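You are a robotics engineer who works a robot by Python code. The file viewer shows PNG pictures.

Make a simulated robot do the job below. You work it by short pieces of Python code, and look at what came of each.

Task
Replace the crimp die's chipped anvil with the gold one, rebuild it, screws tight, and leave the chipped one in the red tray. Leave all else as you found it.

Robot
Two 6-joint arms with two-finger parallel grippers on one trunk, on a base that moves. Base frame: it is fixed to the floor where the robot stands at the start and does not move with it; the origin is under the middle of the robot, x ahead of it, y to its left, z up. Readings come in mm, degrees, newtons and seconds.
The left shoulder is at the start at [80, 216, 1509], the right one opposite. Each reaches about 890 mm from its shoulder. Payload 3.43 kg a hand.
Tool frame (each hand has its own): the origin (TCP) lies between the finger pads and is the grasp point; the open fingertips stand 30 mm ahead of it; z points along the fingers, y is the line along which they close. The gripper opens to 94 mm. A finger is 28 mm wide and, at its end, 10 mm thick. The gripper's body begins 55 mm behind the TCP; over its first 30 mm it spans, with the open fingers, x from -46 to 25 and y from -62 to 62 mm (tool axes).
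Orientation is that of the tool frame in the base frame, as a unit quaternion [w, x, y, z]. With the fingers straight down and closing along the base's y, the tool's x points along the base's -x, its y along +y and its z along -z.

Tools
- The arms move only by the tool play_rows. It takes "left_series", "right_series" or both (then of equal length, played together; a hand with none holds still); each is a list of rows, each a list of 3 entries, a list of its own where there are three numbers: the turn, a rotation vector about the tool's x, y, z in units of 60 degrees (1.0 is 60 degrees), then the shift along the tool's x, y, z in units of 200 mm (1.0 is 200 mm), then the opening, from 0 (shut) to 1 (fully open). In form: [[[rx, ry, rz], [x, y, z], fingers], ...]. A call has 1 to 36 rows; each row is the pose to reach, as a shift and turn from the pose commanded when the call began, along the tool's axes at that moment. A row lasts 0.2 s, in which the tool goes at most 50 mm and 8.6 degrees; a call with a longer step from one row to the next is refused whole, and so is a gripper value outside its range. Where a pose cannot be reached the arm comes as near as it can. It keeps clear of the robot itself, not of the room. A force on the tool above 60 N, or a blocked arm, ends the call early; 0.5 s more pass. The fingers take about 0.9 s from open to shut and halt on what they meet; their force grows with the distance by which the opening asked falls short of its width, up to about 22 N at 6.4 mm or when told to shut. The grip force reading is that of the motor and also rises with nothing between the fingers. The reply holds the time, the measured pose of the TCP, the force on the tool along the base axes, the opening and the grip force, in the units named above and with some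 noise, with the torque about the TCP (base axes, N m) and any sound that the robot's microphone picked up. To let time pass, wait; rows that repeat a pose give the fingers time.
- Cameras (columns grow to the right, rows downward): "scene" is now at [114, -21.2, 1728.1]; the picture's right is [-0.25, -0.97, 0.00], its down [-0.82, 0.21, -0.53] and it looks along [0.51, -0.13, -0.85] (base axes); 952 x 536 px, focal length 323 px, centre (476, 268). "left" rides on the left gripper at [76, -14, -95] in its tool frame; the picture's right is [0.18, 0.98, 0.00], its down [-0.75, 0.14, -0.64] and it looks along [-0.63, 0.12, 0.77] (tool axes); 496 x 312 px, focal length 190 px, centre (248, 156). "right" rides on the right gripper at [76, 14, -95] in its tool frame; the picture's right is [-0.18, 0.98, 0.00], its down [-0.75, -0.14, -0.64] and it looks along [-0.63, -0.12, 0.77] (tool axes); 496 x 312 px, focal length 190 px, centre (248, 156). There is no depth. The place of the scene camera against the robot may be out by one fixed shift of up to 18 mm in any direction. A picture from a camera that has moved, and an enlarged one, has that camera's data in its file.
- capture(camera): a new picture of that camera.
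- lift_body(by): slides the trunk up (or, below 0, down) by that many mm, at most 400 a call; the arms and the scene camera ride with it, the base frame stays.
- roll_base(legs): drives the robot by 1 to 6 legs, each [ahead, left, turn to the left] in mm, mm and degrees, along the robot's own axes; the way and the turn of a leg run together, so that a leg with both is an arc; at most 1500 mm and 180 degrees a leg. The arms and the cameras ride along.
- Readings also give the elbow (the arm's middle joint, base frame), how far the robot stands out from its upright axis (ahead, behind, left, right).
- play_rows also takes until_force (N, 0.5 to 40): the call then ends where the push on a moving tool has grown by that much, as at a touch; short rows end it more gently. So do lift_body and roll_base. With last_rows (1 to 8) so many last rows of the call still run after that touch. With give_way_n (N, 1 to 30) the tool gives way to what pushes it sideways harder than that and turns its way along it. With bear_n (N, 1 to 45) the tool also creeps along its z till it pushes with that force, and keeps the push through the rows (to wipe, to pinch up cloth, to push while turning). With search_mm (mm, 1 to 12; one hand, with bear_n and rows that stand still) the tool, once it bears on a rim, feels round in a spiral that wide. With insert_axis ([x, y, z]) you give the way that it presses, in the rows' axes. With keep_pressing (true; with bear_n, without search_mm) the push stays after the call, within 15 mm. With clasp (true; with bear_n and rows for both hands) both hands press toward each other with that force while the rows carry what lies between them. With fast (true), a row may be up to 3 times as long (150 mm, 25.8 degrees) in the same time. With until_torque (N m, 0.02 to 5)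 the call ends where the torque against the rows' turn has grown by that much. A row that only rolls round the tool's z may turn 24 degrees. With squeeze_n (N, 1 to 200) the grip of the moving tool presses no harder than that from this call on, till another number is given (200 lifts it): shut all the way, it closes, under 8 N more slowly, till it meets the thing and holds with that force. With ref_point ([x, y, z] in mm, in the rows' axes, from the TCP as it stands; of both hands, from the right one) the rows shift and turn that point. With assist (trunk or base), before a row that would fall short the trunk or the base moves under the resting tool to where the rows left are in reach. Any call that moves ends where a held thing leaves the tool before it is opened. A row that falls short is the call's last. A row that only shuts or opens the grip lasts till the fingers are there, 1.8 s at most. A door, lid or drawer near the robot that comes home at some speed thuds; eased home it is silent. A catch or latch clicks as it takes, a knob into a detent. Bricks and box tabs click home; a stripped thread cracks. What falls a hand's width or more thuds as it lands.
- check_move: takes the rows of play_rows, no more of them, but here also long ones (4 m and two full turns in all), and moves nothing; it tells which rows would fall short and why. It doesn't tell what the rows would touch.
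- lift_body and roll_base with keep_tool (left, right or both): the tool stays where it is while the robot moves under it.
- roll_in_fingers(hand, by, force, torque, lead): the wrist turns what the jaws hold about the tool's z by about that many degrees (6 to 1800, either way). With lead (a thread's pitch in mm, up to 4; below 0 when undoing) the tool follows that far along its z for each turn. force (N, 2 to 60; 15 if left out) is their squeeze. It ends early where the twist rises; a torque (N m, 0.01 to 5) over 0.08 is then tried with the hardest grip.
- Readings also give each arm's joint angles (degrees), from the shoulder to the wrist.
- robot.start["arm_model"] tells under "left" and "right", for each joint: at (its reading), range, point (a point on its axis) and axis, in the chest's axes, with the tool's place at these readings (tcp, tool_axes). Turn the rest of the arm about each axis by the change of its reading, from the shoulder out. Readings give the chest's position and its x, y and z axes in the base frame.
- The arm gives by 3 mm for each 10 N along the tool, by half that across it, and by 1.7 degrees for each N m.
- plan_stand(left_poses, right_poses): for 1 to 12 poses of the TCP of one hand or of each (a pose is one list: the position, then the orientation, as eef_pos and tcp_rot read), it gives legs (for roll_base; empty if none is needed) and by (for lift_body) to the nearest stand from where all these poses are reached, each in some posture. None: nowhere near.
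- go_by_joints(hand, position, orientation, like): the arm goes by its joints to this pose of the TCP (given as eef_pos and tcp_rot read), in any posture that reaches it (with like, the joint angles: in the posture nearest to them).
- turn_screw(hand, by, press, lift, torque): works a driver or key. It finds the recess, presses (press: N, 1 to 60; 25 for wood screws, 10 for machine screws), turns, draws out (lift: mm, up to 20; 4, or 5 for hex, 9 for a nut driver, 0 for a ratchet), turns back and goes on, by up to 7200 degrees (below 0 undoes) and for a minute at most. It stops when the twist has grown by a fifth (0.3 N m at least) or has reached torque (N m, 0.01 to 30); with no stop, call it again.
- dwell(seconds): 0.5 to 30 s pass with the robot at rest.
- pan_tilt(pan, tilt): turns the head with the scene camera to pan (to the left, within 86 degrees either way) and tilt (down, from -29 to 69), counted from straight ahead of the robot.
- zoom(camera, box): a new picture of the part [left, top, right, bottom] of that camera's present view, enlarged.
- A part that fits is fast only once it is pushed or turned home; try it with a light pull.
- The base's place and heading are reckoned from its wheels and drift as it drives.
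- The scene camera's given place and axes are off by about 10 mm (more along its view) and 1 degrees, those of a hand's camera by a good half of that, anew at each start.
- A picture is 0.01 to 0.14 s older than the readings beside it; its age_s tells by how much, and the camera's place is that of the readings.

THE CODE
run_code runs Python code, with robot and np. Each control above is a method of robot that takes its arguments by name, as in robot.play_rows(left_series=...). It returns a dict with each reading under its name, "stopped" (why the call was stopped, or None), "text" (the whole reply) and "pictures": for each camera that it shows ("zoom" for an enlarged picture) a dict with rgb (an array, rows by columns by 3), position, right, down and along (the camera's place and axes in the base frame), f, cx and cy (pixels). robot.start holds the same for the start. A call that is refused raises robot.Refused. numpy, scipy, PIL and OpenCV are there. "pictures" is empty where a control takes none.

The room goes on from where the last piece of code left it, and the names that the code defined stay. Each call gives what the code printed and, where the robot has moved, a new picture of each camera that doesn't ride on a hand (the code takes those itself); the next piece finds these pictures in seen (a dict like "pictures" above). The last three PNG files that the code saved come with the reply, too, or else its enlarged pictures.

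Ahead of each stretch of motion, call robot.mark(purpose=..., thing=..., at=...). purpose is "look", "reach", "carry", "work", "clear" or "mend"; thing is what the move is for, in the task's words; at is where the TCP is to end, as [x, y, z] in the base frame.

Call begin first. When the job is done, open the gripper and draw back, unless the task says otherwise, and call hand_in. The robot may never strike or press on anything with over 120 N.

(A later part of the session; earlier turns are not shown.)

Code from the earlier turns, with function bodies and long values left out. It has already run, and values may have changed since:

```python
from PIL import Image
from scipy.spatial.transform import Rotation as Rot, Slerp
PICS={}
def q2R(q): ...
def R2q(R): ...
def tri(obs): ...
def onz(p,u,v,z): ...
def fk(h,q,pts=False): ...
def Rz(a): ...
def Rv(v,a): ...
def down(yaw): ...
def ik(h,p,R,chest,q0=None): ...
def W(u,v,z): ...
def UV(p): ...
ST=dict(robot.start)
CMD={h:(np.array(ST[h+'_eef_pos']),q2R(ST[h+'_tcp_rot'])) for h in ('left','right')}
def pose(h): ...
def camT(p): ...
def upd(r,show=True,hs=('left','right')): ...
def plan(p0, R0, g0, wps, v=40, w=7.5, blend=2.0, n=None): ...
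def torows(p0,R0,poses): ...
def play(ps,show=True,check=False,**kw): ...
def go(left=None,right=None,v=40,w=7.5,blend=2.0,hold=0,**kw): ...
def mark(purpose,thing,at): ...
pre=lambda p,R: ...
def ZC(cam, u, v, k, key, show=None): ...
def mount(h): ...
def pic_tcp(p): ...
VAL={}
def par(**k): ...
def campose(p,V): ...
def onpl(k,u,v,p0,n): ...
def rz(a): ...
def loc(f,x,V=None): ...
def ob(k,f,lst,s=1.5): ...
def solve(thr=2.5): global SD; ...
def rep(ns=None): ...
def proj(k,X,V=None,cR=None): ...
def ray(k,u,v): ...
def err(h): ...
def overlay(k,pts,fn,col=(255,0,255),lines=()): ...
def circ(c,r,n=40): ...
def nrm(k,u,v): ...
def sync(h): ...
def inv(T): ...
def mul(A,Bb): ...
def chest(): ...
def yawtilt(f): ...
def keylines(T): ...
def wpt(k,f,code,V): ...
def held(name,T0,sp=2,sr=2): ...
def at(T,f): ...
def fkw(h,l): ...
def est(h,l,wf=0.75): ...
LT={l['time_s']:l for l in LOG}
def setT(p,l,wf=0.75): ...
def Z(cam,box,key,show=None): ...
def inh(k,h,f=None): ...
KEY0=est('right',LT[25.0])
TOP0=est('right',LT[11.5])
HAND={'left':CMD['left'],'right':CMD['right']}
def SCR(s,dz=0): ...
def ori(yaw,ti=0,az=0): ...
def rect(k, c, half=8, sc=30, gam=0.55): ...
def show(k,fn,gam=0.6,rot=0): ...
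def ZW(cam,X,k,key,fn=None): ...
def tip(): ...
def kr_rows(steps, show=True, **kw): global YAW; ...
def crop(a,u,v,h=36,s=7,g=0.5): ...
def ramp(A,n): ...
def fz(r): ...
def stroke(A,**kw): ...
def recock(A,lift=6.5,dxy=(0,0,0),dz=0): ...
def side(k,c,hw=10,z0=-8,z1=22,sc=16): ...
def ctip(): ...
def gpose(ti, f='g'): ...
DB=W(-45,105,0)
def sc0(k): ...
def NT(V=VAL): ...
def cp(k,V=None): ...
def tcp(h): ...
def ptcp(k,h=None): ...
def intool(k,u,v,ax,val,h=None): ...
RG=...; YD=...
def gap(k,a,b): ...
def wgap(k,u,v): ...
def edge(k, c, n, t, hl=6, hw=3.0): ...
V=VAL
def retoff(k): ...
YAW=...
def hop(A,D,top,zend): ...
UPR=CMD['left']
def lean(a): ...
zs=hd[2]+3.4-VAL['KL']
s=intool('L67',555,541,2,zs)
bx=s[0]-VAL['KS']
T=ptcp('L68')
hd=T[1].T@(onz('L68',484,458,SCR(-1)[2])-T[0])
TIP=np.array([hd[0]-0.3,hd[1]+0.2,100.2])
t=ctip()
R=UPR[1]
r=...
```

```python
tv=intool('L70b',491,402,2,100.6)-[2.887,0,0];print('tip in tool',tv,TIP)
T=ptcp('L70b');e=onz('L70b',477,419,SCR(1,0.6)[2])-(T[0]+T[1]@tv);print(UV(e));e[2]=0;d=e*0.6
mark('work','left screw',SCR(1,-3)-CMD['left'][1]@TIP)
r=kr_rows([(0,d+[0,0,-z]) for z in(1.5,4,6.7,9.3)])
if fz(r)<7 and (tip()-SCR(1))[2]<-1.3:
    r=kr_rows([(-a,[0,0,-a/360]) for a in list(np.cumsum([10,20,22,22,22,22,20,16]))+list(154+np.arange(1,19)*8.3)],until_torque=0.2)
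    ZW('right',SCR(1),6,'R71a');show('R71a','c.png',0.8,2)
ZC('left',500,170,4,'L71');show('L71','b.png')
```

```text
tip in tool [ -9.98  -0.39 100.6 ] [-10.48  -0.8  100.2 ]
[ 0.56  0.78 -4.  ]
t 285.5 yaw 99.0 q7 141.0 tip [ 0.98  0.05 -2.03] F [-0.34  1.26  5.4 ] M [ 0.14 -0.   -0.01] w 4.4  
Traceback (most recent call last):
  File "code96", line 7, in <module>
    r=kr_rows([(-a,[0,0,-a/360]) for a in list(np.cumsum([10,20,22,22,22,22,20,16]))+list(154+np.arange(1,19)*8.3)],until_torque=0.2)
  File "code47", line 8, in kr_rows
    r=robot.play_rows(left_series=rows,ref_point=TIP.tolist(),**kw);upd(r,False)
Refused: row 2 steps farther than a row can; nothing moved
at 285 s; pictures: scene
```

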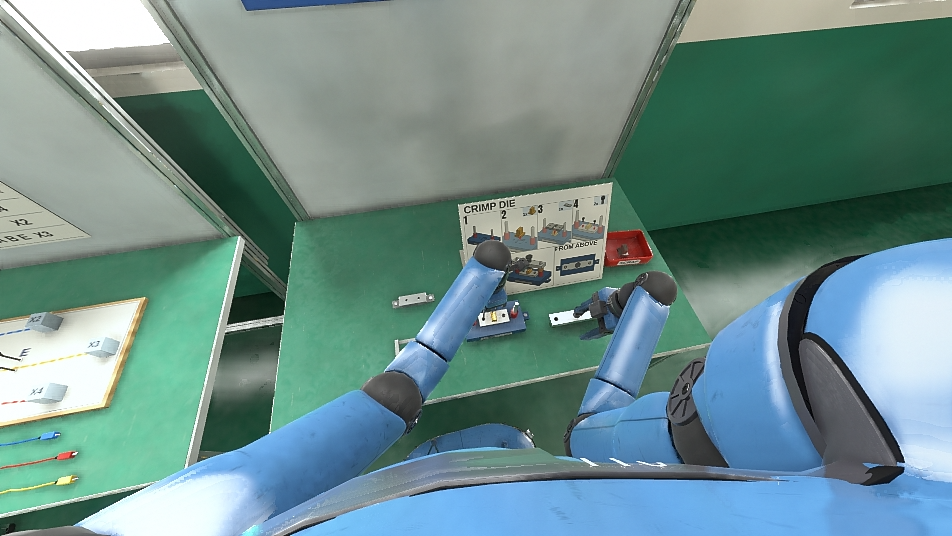

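```python
TIP=np.array([-10.1,-0.5,100.2])
r=kr_rows([(-a,[0,0,-a/360]) for a in np.arange(1,37)*8.45],until_torque=0.2)
ZW('right',SCR(1),6,'R71a');show('R71a','c.png',0.8,2)
ZC('left',500,170,4,'L71');show('L71','b.png')
```

```text
t 292.6 yaw -173.1 q7 -131.1 tip [-0.46  0.41 -2.92] F [-0.93  0.71  0.4 ] M [0.06 0.03 0.04] w 4.4 stopped in row 33 (left hand): the torque grew by the amount asked; the commanded pose is
at 293 s; pictures: scene, c.png, b.png
```

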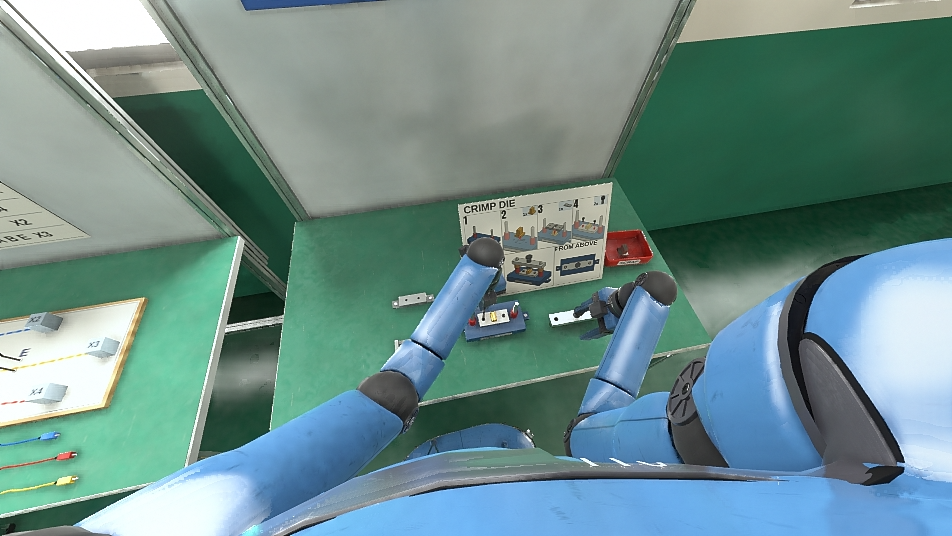

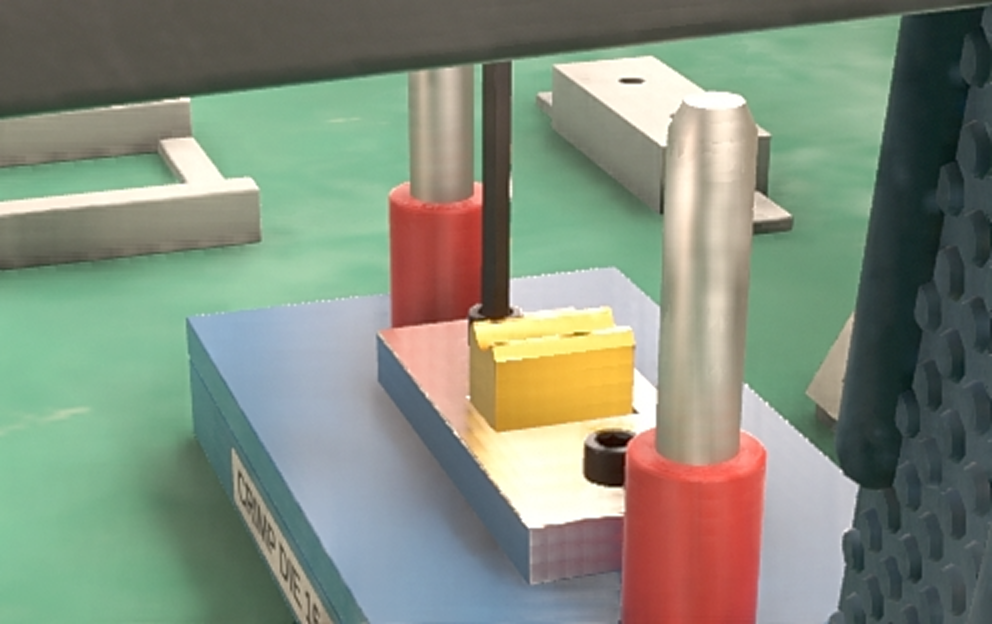

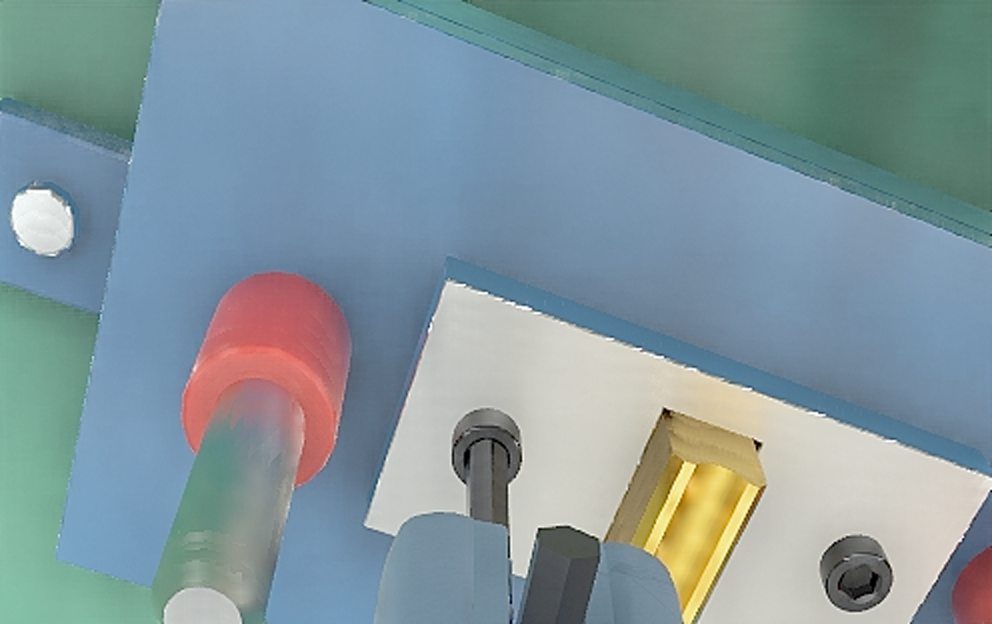

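```python
CMD['left']=(tip()-CMD['left'][1]@TIP,CMD['left'][1])
r=kr_rows([(-a,[0,0,-min(1,a/8)]) for a in(3,8,13,18,23,27)])
for i in range(3):
    if abs(r['left_moment'][2])>0.54 or r['left_grip_width']>5.5 or r['stopped']: break
    r=kr_rows([(-2,[0,0,0]),(-4,[0,0,0])])
ZC('left',500,170,4,'L72');show('L72','b.png')
```

```text
t 294.1 yaw -200.1 q7 -156.6 tip [-0.18 -0.04 -2.82] F [-0.56  0.91  4.1 ] M [-0.04 -0.01  0.49] w 4.7  
t 295.0 yaw -204.1 q7 -160.8 tip [-0.26  0.6  -3.32] F [-0.65  0.62  3.8 ] M [-0.09  0.03  0.5 ] w 4.9  
t 295.7 yaw -208.1 q7 -164.5 tip [ 0.1   0.51 -3.07] F [-0.2   2.05  3.3 ] M [-0.11  0.06  0.53] w 5.4  
t 296.4 yaw -212.1 q7 -168.4 tip [-0.18  0.84 -3.36] F [-0.16  3.19  3.5 ] M [-0.12  0.07  0.58] w 6.2
at 296 s; pictures: scene, b.png
```

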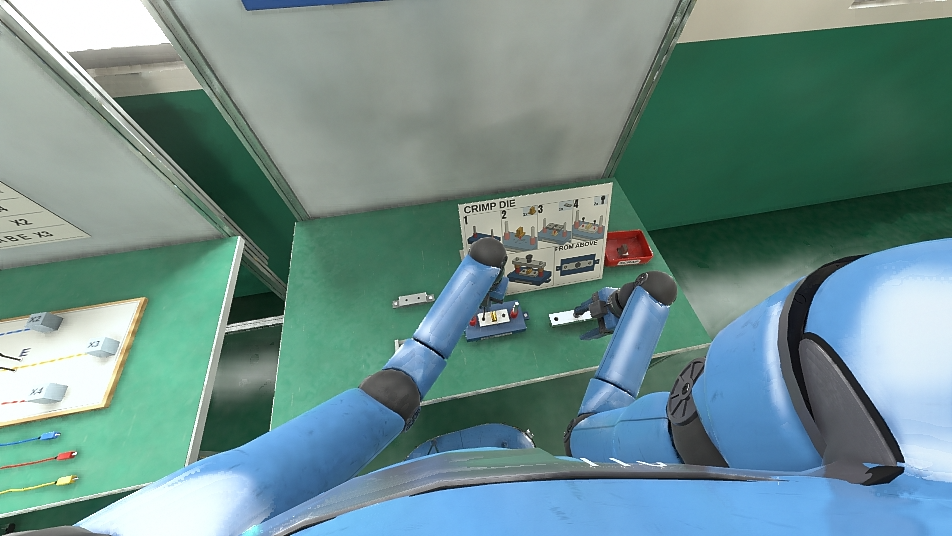

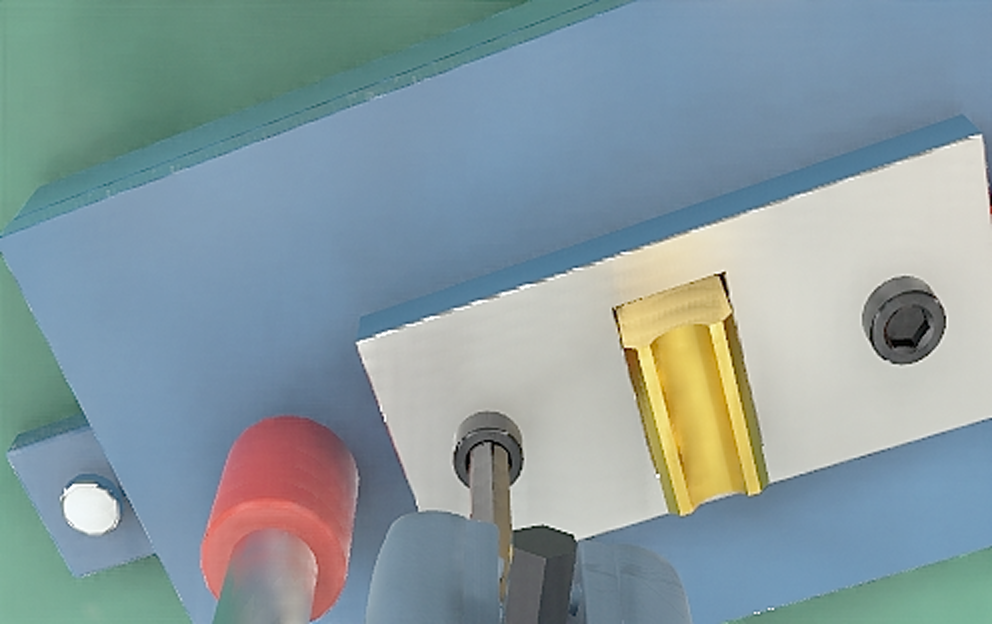

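```python
r=kr_rows([(4.5,[0,0,0]),(9,[0,0,0])])
if r['left_moment'][2]>0.09: r=kr_rows([(2,[0,0,0])])
mark('clear','left screw',CMD['left'][0]+[0,0,24])
r=kr_rows([(0,[0,0,z]) for z in(3,8,16,24)])
ZC('left',560,170,3.2,'L73');show('L73','b.png')
ZC('left',500,185,6,'L73b')
pl=CMD['left'][0];HL=(HAND['left'][0]+DB,HAND['left'][1]);y0=YAW
wl=[(W(585,-215,1018),ori(y0+35),None,22),(W(570,-110,1018),ori(y0+110),None),(W(572,-10,1015),ori(-20,-8,30),None),(*HL,None)]
TP=est('right',LT[19.0]);print(UV(TP[0]));pt=TP[0]+[0,0,0.8]
sync('right')
wr=[(pt+[0,0,70],RG,0.55,12),(pt+[0,0,48],None,None,10),(pt,None,None,10)]
mark('reach','crimp die top plate',pt)
r=go(right=wr,left=wl,v=44,w=15,check=True,hold=1,fast=True)
if r:
    err('right');err('left');Z('right',None,'R74','a.png');ZC('right',480,130,2.5,'R74a','c.png')
```

```text
t 297.2 yaw -203.1 q7 -160.9 tip [-0.43 -0.27 -3.02] F [-0.83  0.36  3.  ] M [ 0.05  0.06 -0.02] w 4.2  
t 298.5 yaw -203.1 q7 -160.9 tip [ 0.44  0.8  20.41] F [-0.2   0.38 -0.4 ] M [ 0.02  0.03 -0.04] w 4.2  
[ 556.45 -401.23  905.51]
20 rows: left hand would fall short: row 14, 15, 16, 17, 18, 19, 20 (row 14: joint 6 at its end (1 is at the shoulder); short by 13.0 mm and 179.0 degrees; another posture of the arm reaches the last pose; with assist the robot looks for a place from which the rows are in reach)
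at 298 s; pictures: scene, b.png
```

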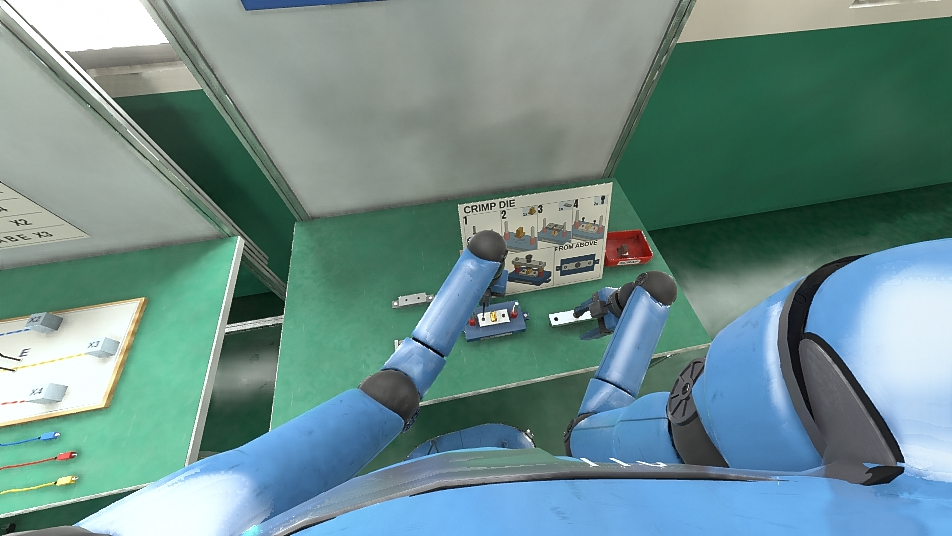

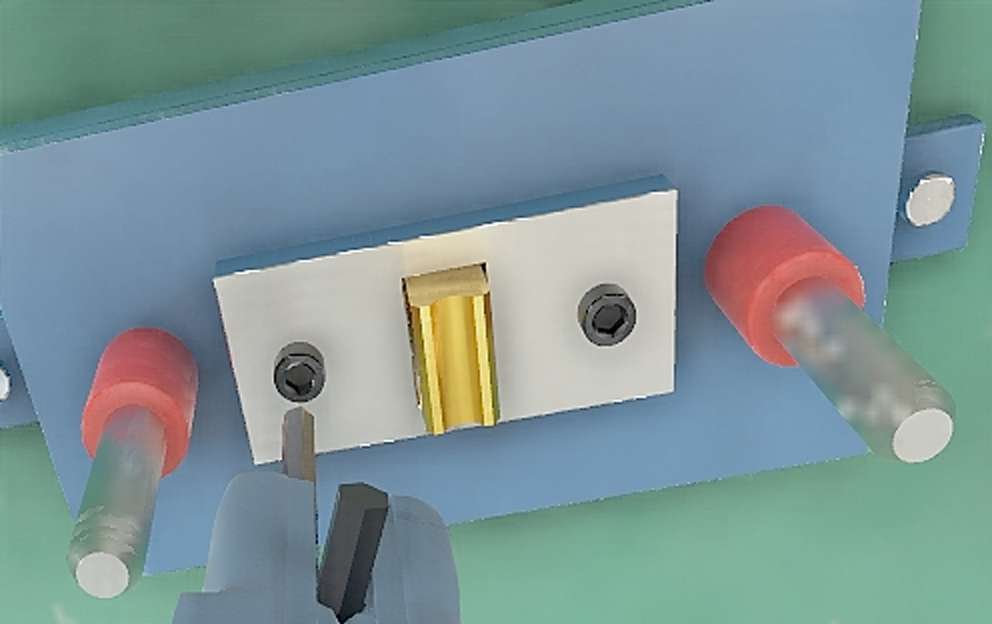

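```python
def torows(p0,R0,poses):
    out=[];prev=np.zeros(3)
    for p,R,g in poses:
        v=np.degrees(Rot.from_matrix(R0.T@R).as_rotvec());n=np.linalg.norm(v)
        if n>1 and np.linalg.norm(v-360*v/n-prev)<np.linalg.norm(v-prev): v=v-360*v/n
        prev=v;out.append([(v/60).tolist(),(R0.T@(p-p0)/200).tolist(),float(np.clip(g,0,1))])
    return out
TP=PICS['R5a']['hands']['right'];kn=onz('S39die',836,120,VAL['TZ0']+VAL['KZ']-53);print(UV(TP[0]),'knob',UV(kn),UV(TOP0[0]))
pt=TP[0]+[0,0,0.8]
wr=[(pt+[0,0,70],RG,0.55,12),(pt+[0,0,48],None,None,10),(pt,None,None,10)]
if np.linalg.norm((kn-pt)[:2])<3:
    mark('reach','crimp die top plate',pt)
    r=go(right=wr,left=wl,v=44,w=15,check=True,hold=1,fast=True)
    if r:
        err('right');err('left');Z('right',None,'R74','a.png');ZC('right',480,130,2.5,'R74a','c.png')
```

```text
[ 590.59 -480.29  905.51] knob [ 589.24 -479.52  918.03] [ 631.58 -249.67  959.37]
20 rows: every row is in reach
t 302.7 stopped: None {"left joints allow a turn about the tool's z of": [170.0, -160.0], "right joints allow a turn about the tool's z of": [280.0, -50.0]}
  left uv [ 580.63   99.97 1002.9 ] F [ 0.09  0.29 -1.1 ] M [ 0.05  0.03 -0.01] w 4.2 gf 22.2 q [23.7, -14.0, 0.0, 108.2, 49.6, -87.8, 6.4]
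  right uv [ 592.01 -479.4   907.6 ] F [-0.06 -0.19 -0.5 ] M [-0.02 -0.03  0.03] w 52.0 gf 0.1 q [29.4, 0.9, 0.0, 89.7, 0.2, -90.5, -116.6]
  right tcp [ 591.93 -480.14  907.72] err [1.34 0.15 1.41] rot err [ 0.15 -0.17 -0.15] trunk [-840.0, 0.0]
  left tcp [ 580.93   99.37 1002.3 ] err [-8.39 -1.19 -0.83] rot err [-0.08 -0.3   1.56] trunk [-840.0, 0.0]
at 303 s; pictures: scene, a.png, c.png
```

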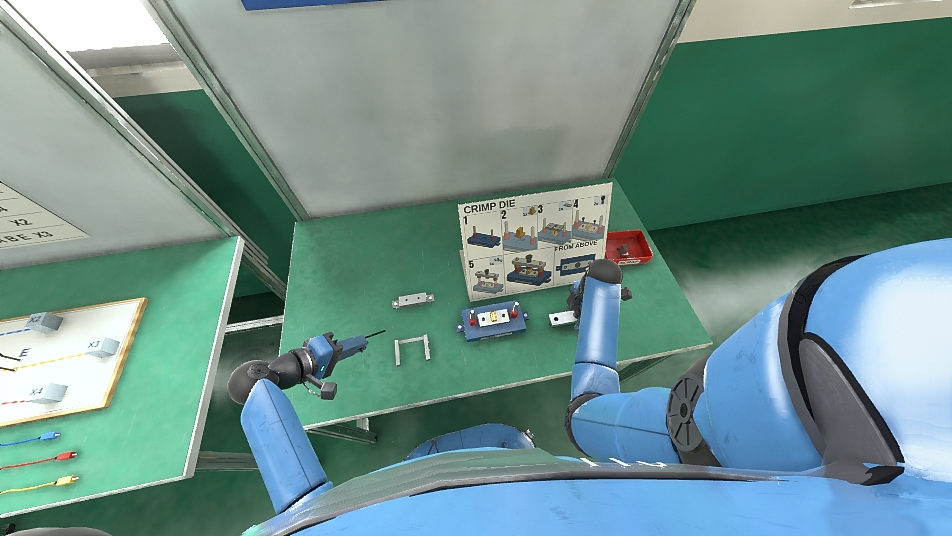

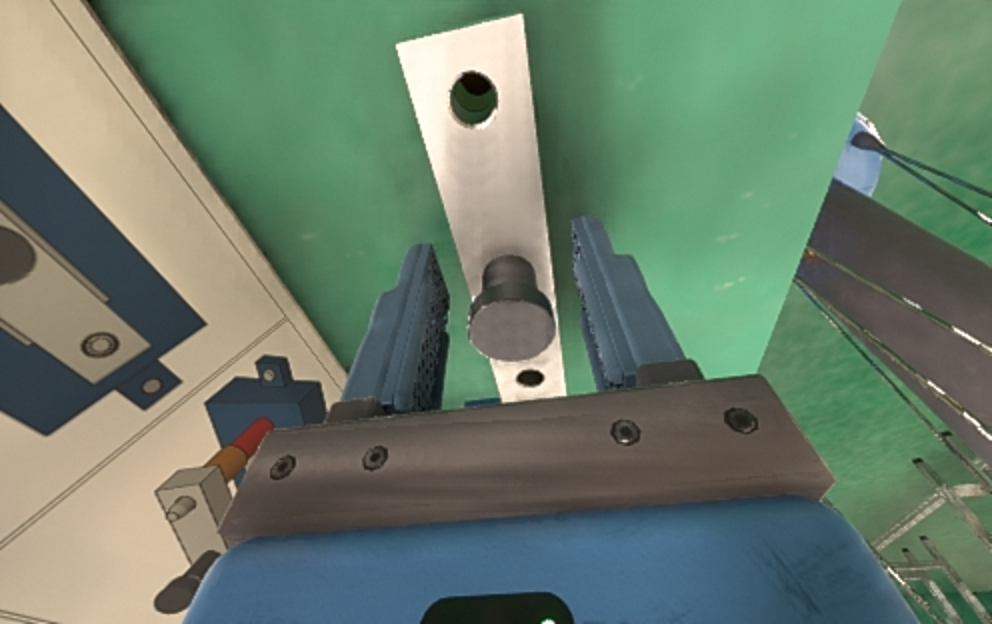

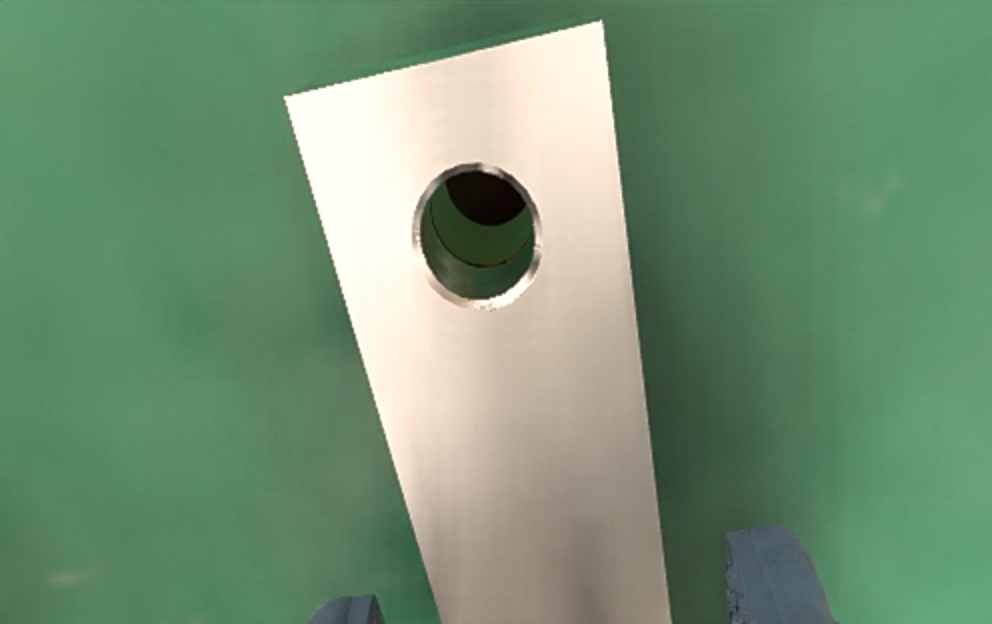

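```python
sync('left');sync('right')
p=CMD['right'][0]+W(-0.6,-0.7,-1.2)
r=go(right=[(p,RG,0)],blend=0)
ZC('right',480,130,2.5,'R75a','b.png')
if 31<ST['right_grip_width']<33:
    pt=TOP0[0].copy()
    mark('carry','crimp die top plate',pt)
    r=go(right=[(p+[0,0,15],None,None,12),(W(592,-470,990),None,None),(W(596,-400,1029),None,None),(pt+[0,0,70],None,None,32),(pt+[0,0,57],None,None,6)],v=38,check=True,hold=1)
    if r:
        err('right');ZC('right',480,130,2.5,'R76a','c.png');Z('right',None,'R76','a.png');ZW('scene',loc('d',[0,0,80]),9,'S76','b.png')
```

```text
t 303.5 stopped: None {"right joints allow a turn about the tool's z of": [290.0, -50.0]}
  right uv [ 590.86 -480.09  907.3 ] F [-0.08 -2.28  0.9 ] M [0.03 0.04 0.08] w 32.1 gf 21.6 q [29.3, 0.7, 0.0, 89.6, -0.3, -90.2, -116.8]
16 rows: every row is in reach
t 306.9 stopped: None {"right joints allow a turn about the tool's z of": [250.0, -90.0]}
  right uv [ 630.3 -248.5 1015.2] F [-1.18  0.26 -3.7 ] M [ 0.06 -0.02  0.02] w 32.1 gf 21.7 q [-8.5, 2.6, 0.0, 107.0, -0.4, -109.8, -79.1]
  right tcp [ 630.14 -249.56 1014.58] err [-1.44  0.12 -1.79] rot err [-0.41  0.14  0.11] trunk [-840.0, 0.0]
at 307 s; pictures: scene, c.png, a.png, b.png
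```

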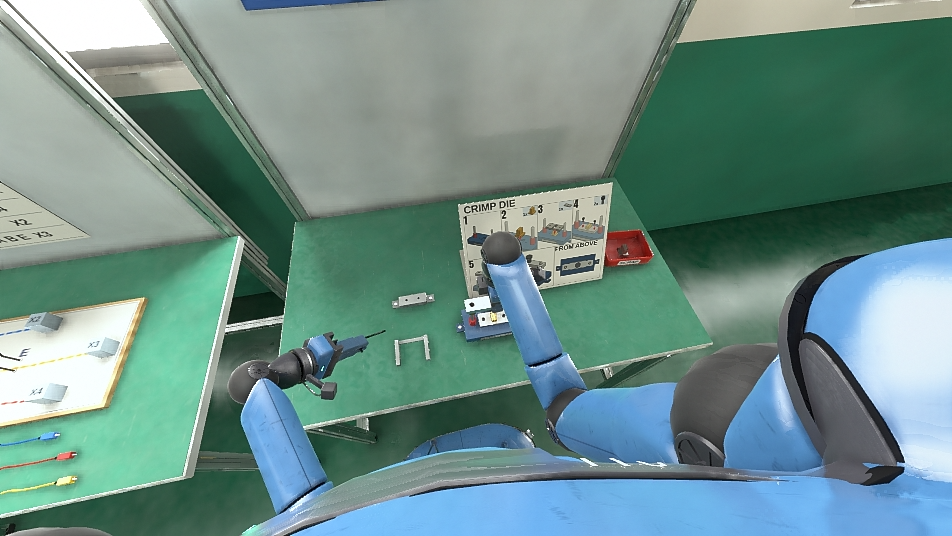

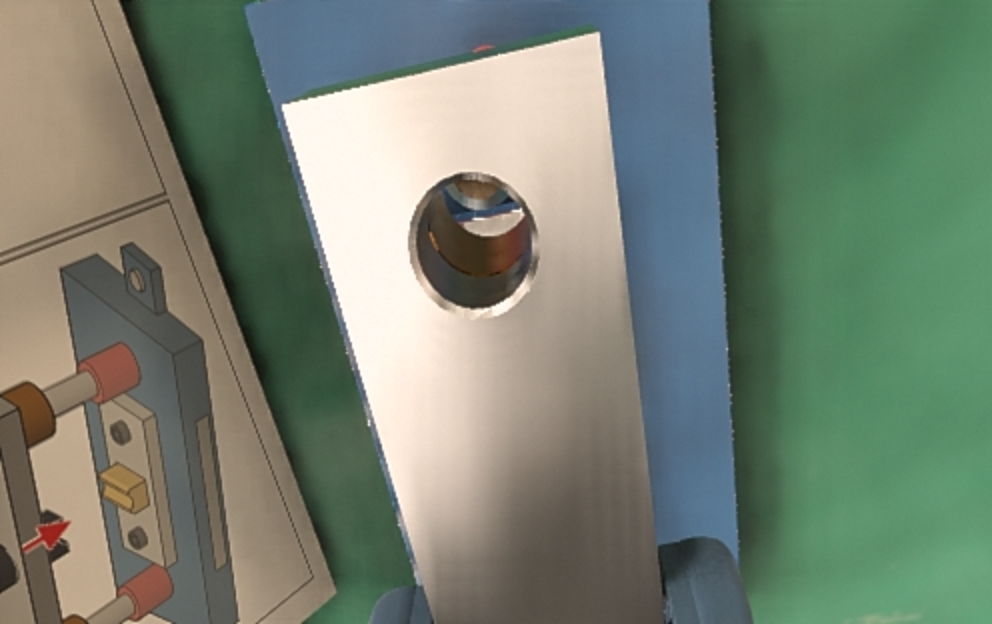

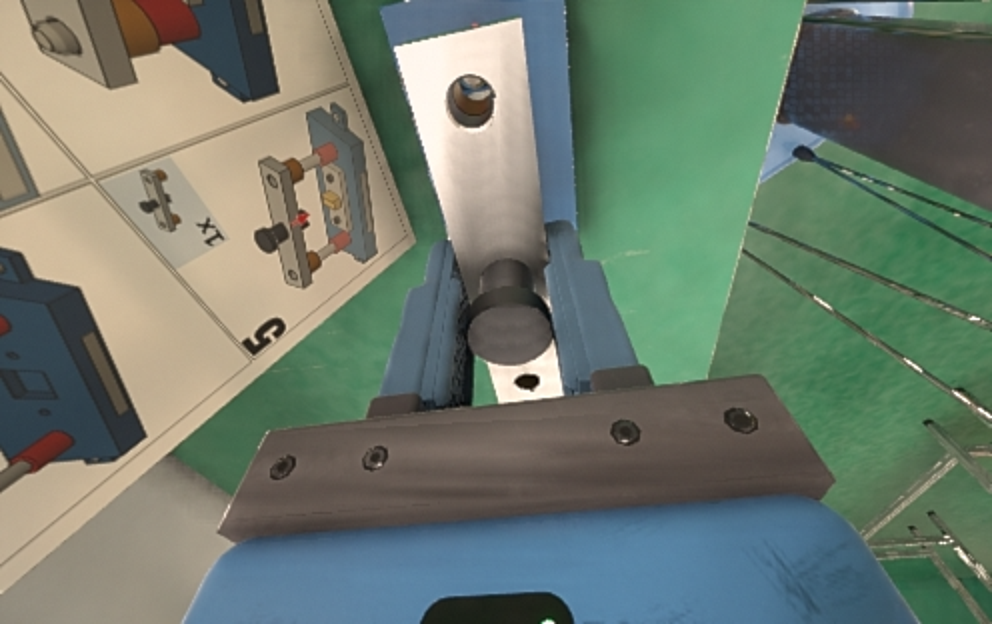

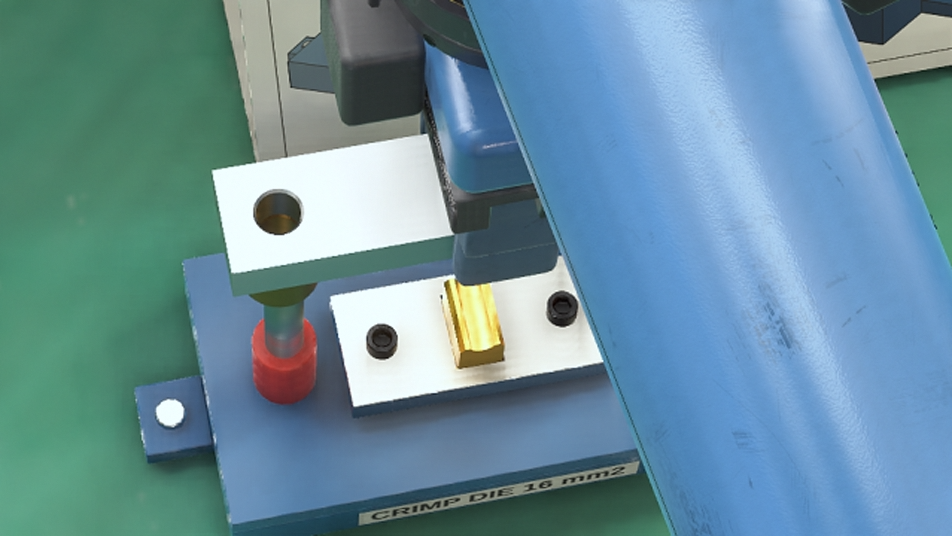

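```python
c=loc('d',[V['BA'],-V['BB'],V['BH']])
for k,u,v in[('R3a',163,24),('R4a',262,9),('R76a',246,6)]: print(k,UV(onz(k,u,v,c[2])-c),edge(k,[-V['BA'],-25,V['BH']],[1,0,0],[0,1,0]))
T=tcp('right');Rt=rz(0.25)@TOP0[1];print(UV(np.degrees(Rot.from_matrix(Rt@T[1].T).as_rotvec())),UV(np.degrees(Rot.from_matrix(TOP0[1]@RG.T).as_rotvec())))
p,R=CMD['right'];d=W(0.9,-0.1,0)
dR=Rot.from_rotvec(Rot.from_matrix(Rt@T[1].T).as_rotvec()*0.5).as_matrix()
mark('work','crimp die top plate',TOP0[0])
r=go(right=[(p+d+[0,0,-2],dR@R,None,2),(p+d+[0,0,-18],None,None,2.8),(p+d+[0,0,-50],None,None,4.8),(p+d+[0,0,-58],None,None,2.5)],blend=0,until_force=11)
err('right');print('to seat',UV(tcp('right')[0]-TOP0[0]))
ZC('right',480,130,2.5,'R77a','c.png');ZW('scene',loc('d',[0,0,80]),9,'S77','b.png')
```

```text
R3a [0.55 0.06 0.  ] 0.3999999999999786
R4a [-0.22  0.01  0.  ] 0.19999999999997886
R76a [-0.81 -1.01  0.  ] -0.2500000000000213
[ 0.41 -0.11  0.09] [ 0.    0.03 -0.05]
t 310.6 stopped: None {"right joints allow a turn about the tool's z of": [250.0, -90.0]}
  right uv [ 631.53 -249.61  959.5 ] F [-0.4  -3.65  3.8 ] M [-0.16  0.07  0.05] w 32.1 gf 22.1 q [-8.3, 1.5, 0.0, 98.2, -0.1, -99.6, -79.3]
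  right tcp [ 631.47 -250.26  959.06] err [-1.01 -0.49  0.68] rot err [-0.27 -0.06  0.15] trunk [-840.0, 0.0]
to seat [-0.11 -0.59 -0.32]
at 311 s; pictures: scene, c.png, b.png
```

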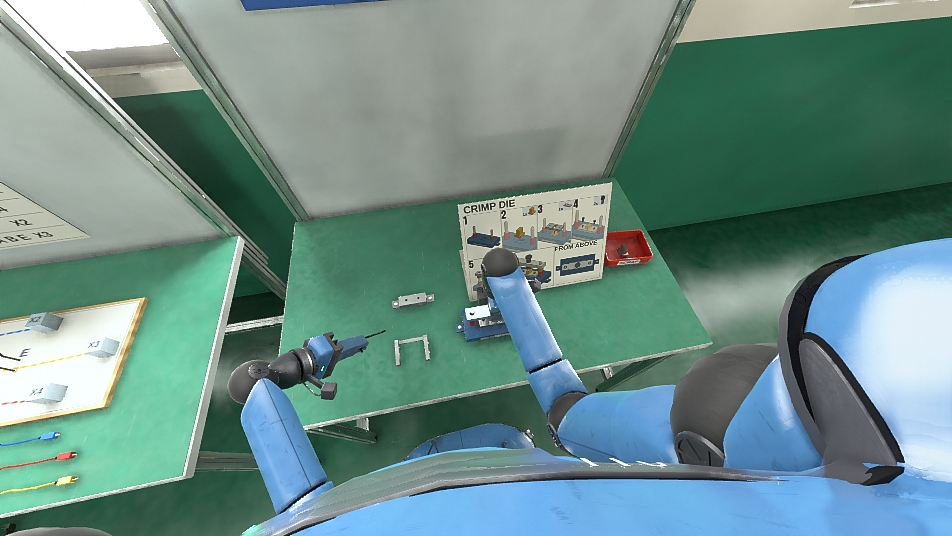

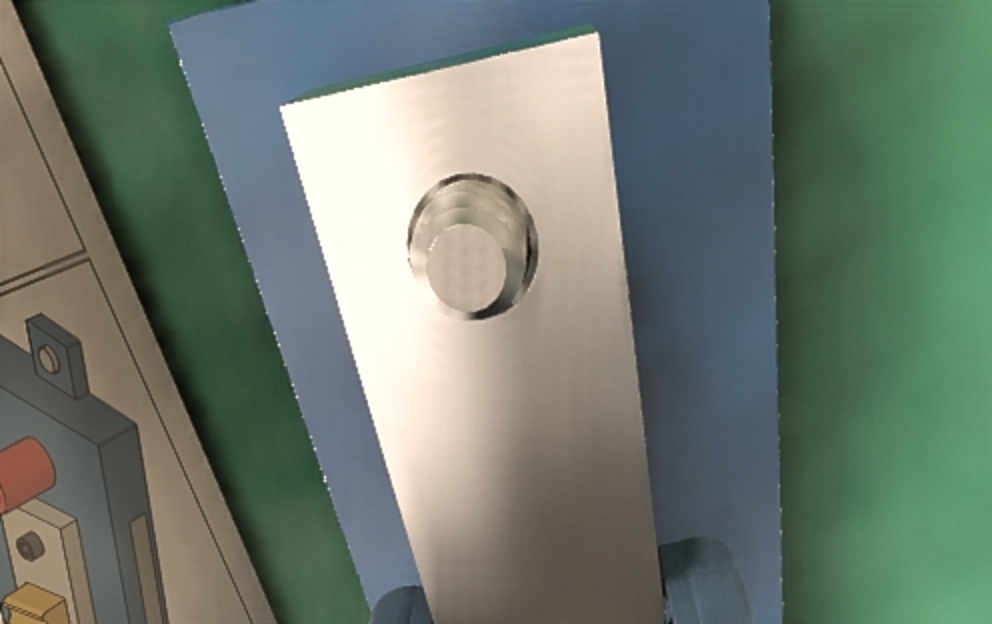

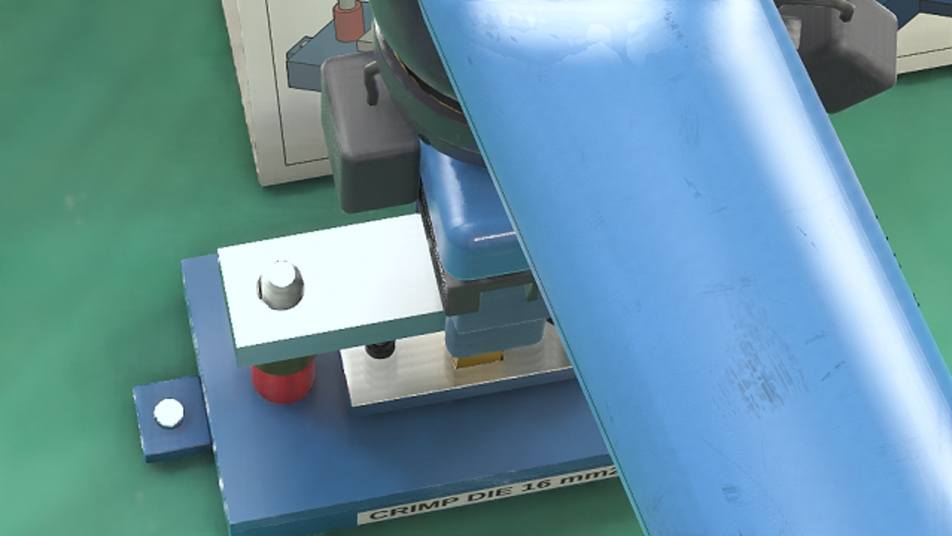

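```python
p,R=CMD['right']
mark('clear','crimp die top plate',p+[0,0,62])
r=go(right=[(p+W(0,-0.5,-0.6),None,0.58)],blend=0,show=False)
ZC('right',480,130,2.5,'R78a','c.png')
sync('right');sync('left');p=CMD['right'][0]
b=np.array([-0.7,-0.3,93]);b/=np.linalg.norm(b);a=np.array([1.,0,0]);a-=b*(a@b);a/=np.linalg.norm(a)
KL2=(np.array([-9.3,-0.1,7.4]),np.c_[a,b,np.cross(a,b)])
KR=(np.array([57.5,0,18.2]),np.array([[0,-1,0],[-1,0,0],[0,0,-1.]]))
HR=mul(mul(tcp('left'),KL2),inv(KR));pp=HR[0]-HR[1][:,2]*42;print(UV(HR[0]),UV(pp))
wr=[(p+[0,0,62],RG,None,18),(W(615,-200,1026),ori(35,6,0),None),(W(622,-60,1028),ori(-35,28,15),0.4),(pp,HR[1],0.3,22)]
mark('reach','hex key',HR[0])
r=go(right=wr,v=40,w=8.2,check=True,hold=1)
if r:
    err('right');ZC('right',500,170,2.2,'R79a');overlay('R79a',[],'a.png',lines=keylines(mul(tcp('left'),KL2)));ZW('scene',loc('d',[0,0,60]),9,'S79','b.png')
```

```text
[622.38  52.25 974.85] [ 636.03   29.01 1007.07]
27 rows: every row is in reach
t 318.0 stopped: None {"right joints allow a turn about the tool's z of": [80.0, -260.0]}
  right uv [ 635.44   28.47 1007.1 ] F [ 0.18 -1.1   0.  ] M [ 0.02 -0.01  0.01] w 30.0 gf 0.0 q [-26.0, 22.1, 0.0, 70.4, 40.3, -93.8, 88.4]
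  right tcp [ 635.68   28.59 1006.73] err [-0.35 -0.42 -0.33] rot err [ 0.04  0.57 -0.07] trunk [-840.0, 0.0]
at 318 s; pictures: scene, c.png, a.png, b.png
```

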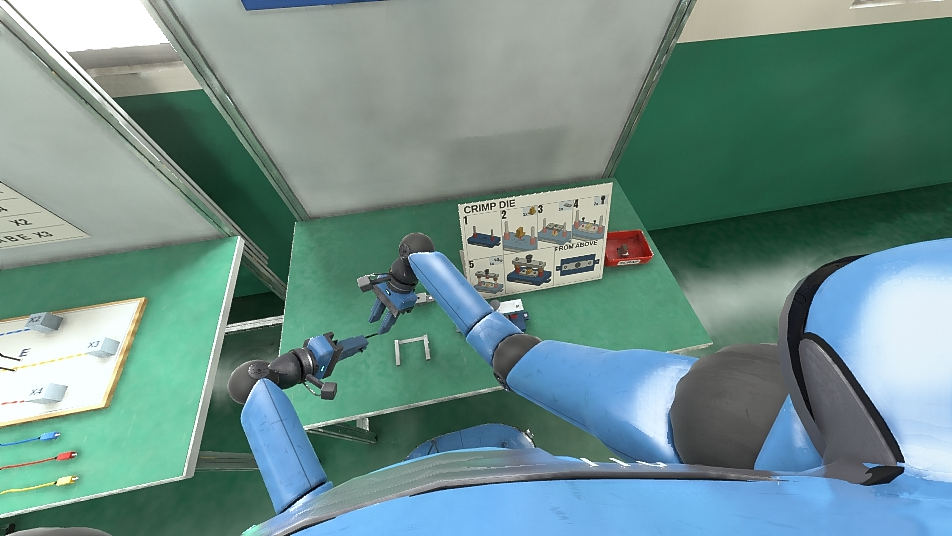

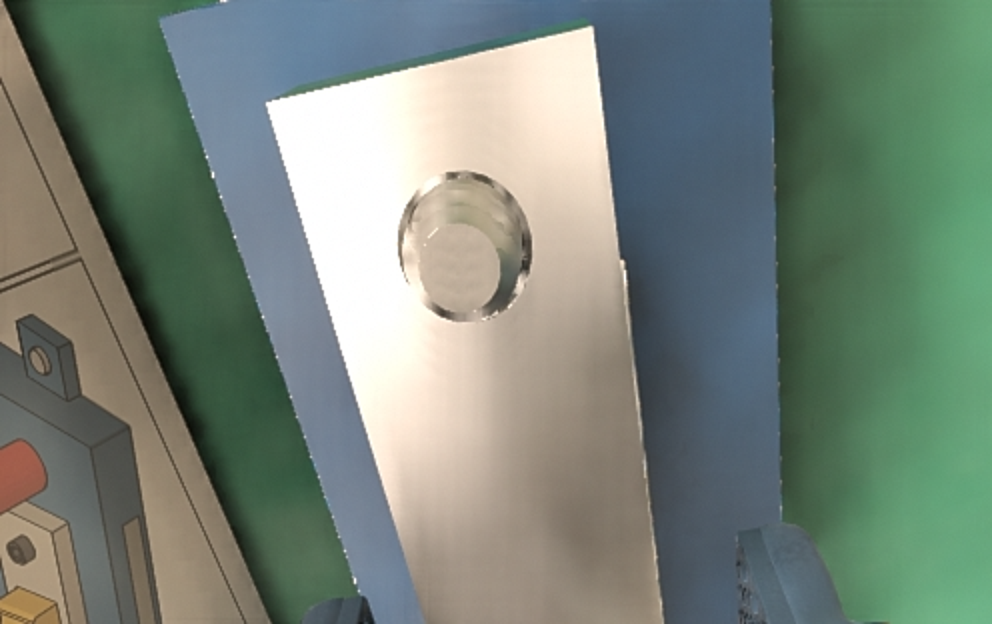

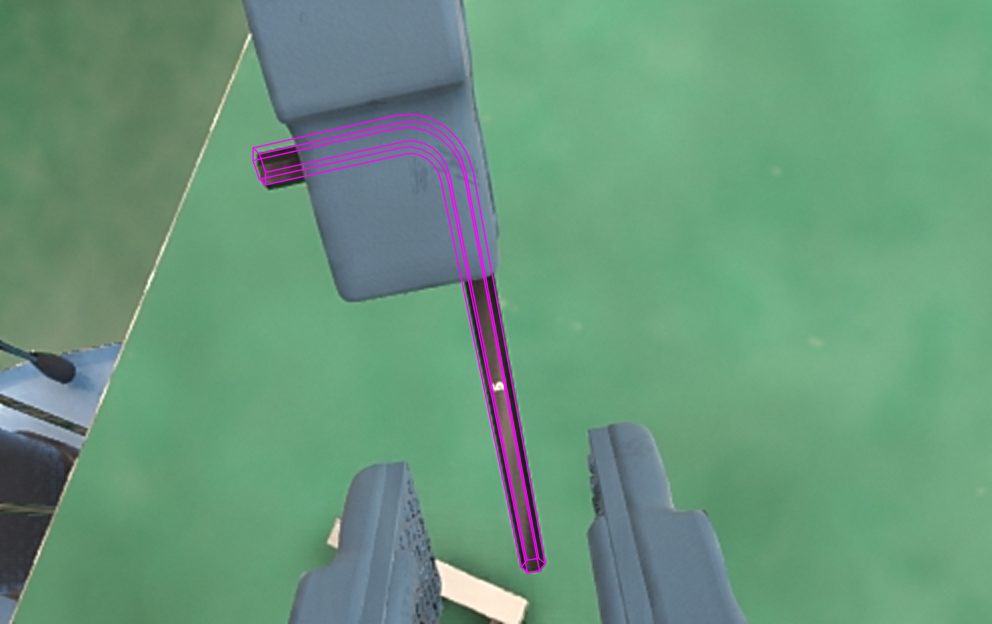

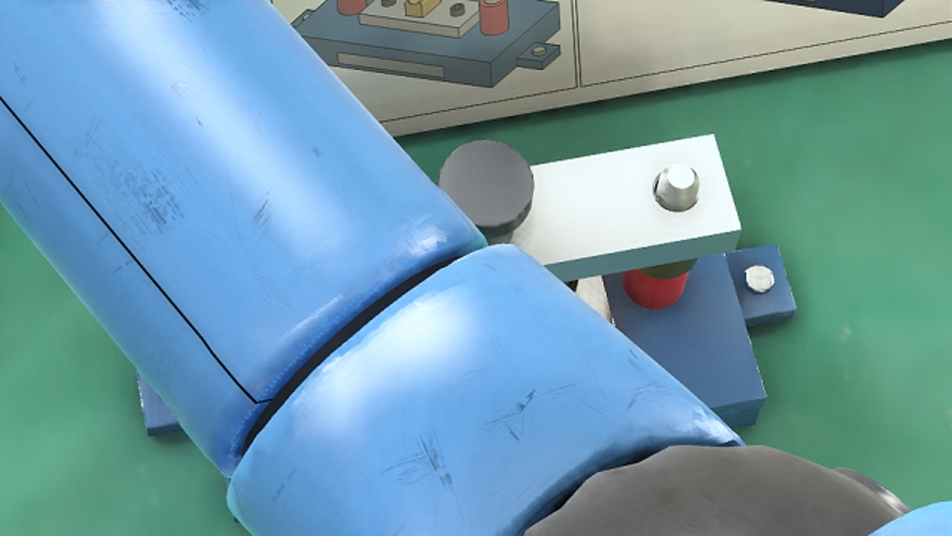

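```python
for h in ('left','right'):
    p,R=tcp(h)
    print(h,UV(p).round(1),R.round(3) if hasattr(R,'round') else R, CMD[h])
print('HR',HR, UV(HR[0]))
print('KEY0',KEY0, UV(KEY0[0]))
print('KR',KR,'KL2',KL2)
```

```text
left [ 581.2   99.2 1001.9] [[-0.66 -0.48  0.58]
 [-0.75  0.43 -0.5 ]
 [-0.01 -0.77 -0.64]] (array([ 526.25,  267.02, 1002.33]), array([[-0.66, -0.48,  0.58],
       [-0.75,  0.43, -0.5 ],
       [-0.01, -0.76, -0.64]]))
right [ 635.7   28.6 1006.7] [[-0.58  0.66 -0.48]
 [ 0.5   0.75  0.43]
 [ 0.65  0.01 -0.76]] (array([ 599.01,  215.79, 1007.07]), array([[-0.59,  0.66, -0.47],
       [ 0.49,  0.75,  0.43],
       [ 0.64,  0.02, -0.77]]))
HR (array([579.1 , 233.96, 974.85]), array([[-0.59,  0.66, -0.47],
       [ 0.49,  0.75,  0.43],
       [ 0.64,  0.02, -0.77]])) [622.38  52.25 974.85]
KEY0 (array([552.22, 173.45, 883.53]), array([[ 0.28, -0.96, -0.  ],
       [-0.96, -0.28, -0.  ],
       [ 0.  ,  0.  , -1.  ]])) [578.81   2.39 883.53]
KR (array([57.5,  0. , 18.2]), array([[ 0., -1.,  0.],
       [-1.,  0.,  0.],
       [ 0.,  0., -1.]])) KL2 (array([-9.3, -0.1,  7.4]), array([[ 1.  , -0.01,  0.  ],
       [-0.  , -0.  , -1.  ],
       [ 0.01,  1.  , -0.  ]]))
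at 318 s; pictures: none, as the robot has not moved
```

```python
mark('reach','hex key',HR[0])
r=go(right=[(*HR,0.2)],v=16,check=True,hold=1)
print(r['text'][:1500] if r else None)
Z('right',None,'R90a','a.png')
KW=mul(tcp('left'),KL2)
overlay('R90a',[],'a.png',lines=keylines(KW))
print(mul(inv(tcp('right')),KW))
```

```text
6 rows: every row is in reach
t 319.2 stopped: None {"right joints allow a turn about the tool's z of": [80.0, -250.0]}
  right uv [622.04  52.82 975.4 ] F [0.09 0.29 0.8 ] M [-0.01 -0.01  0.  ] w 18.9 gf 0.0 q [-29.2, 22.6, 0.0, 64.0, 40.0, -87.0, 86.8]
time_s: 319.2
left_eef_pos: [525.9, 267.4, 1002.4]
left_tcp_rot: [0.18, -0.371, 0.827, -0.382]
left_contact_force: [-0.6, -0.8, 0.6]
left_moment: [0.01, 0.04, 0.01]
left_grip_width: 4.2
left_gripper_force: 22.0
left_joint angles: [23.6, -13.9, 0.0, 108.2, 49.5, -87.8, 6.4]
left_elbow: [173.6, 153.9, 1147.1]
right_eef_pos: [578.6, 234.4, 975.4]
right_tcp_rot: [-0.316, 0.327, 0.881, 0.128]
right_contact_force: [0.0, 0.3, 0.8]
right_moment: [-0.01, -0.01, 0.0]
right_grip_width: 18.9
right_gripper_force: 0.0
right_joint angles: [-29.2, 22.6, 0.0, 64.0, 40.0, -87.0, 86.8]
right_elbow: [464.2, -92.3, 1189.8]
right joints allow a turn about the tool's z of: [80.0, -250.0]
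trunk travel left (down, up): [-840.0, 0.0]
robot x, y, heading: [206.9, -48.3, 19.4]
stands out: [565.0, 361.0, 388.0, 352.0]
chest position: [205.5, -43.4, 1508.0]
chest axes: [[0.9442, 0.3293, -0.0001], [-0.3293, 0.9442, -0.0001], [0.0001, 0.0001, 1.0]]
head pan, tilt: [-14.3, 58.2]
(array([57.69,  0.37, 18.51]), array([[-0., -1., -0.],
       [-1.,  0., -0.],
       [ 0.,  0., -1.]]))
at 319 s; pictures: scene, a.png
```

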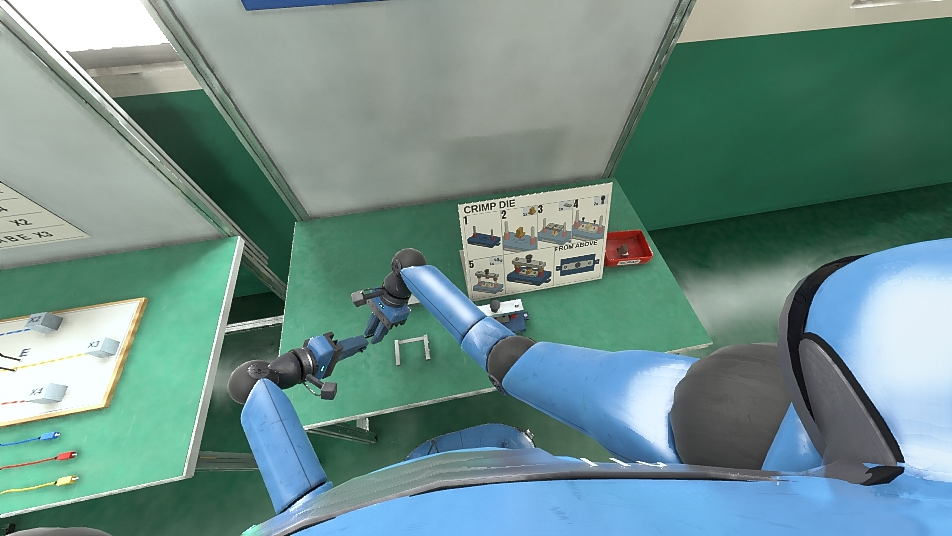

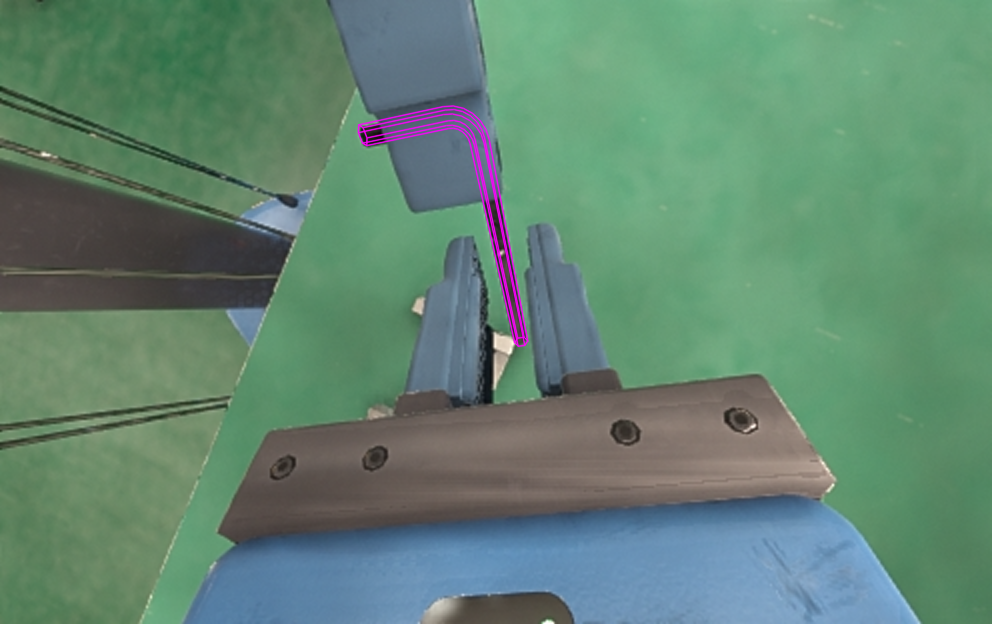

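```python
r=go(right=[(None,None,0)],blend=0)
print(ST['left_contact_force'],ST['left_grip_width'])
Z('right',None,'R91a','a.png')
pL,RL=CMD['left']
p1=pL-RL[:,2]*55
print(UV(p1))
go(left=[(None,None,0.3),(p1,RL,0.3,18),(W(520,300,1040),RL,0.3)],check='only')
```

```text
t 320.0 stopped: None {'left_mean force': [-0.19, -0.08, 0.08], 'right_mean force': [-0.12, -0.13, 0.08], "right joints allow a turn about the tool's z of": [80.0, -250.0]}
  right uv [621.88  52.66 974.7 ] F [-0.09 -0.29 -0.3 ] M [-0.03  0.01 -0.01] w 4.7 gf 22.1 q [-29.3, 22.6, 0.0, 64.1, 40.0, -86.9, 86.8]
[0.2, 0.0, -0.6] 4.2
[ 559.3   135.1  1037.75]
11 rows: left hand would fall short: row 10, 11 (row 10: joint 5 at its end (1 is at the shoulder); short by 28.0 mm and 0.0 degrees; no clear posture reaches the last pose from here; it does with the base 0.0 mm ahead and 100.0 to the left; it does with the tool turned by [12.0, 3.0, 8.0] degrees about the base axes; with assist the robot looks for a place from which the rows are in reach)
at 320 s; pictures: scene, a.png
```

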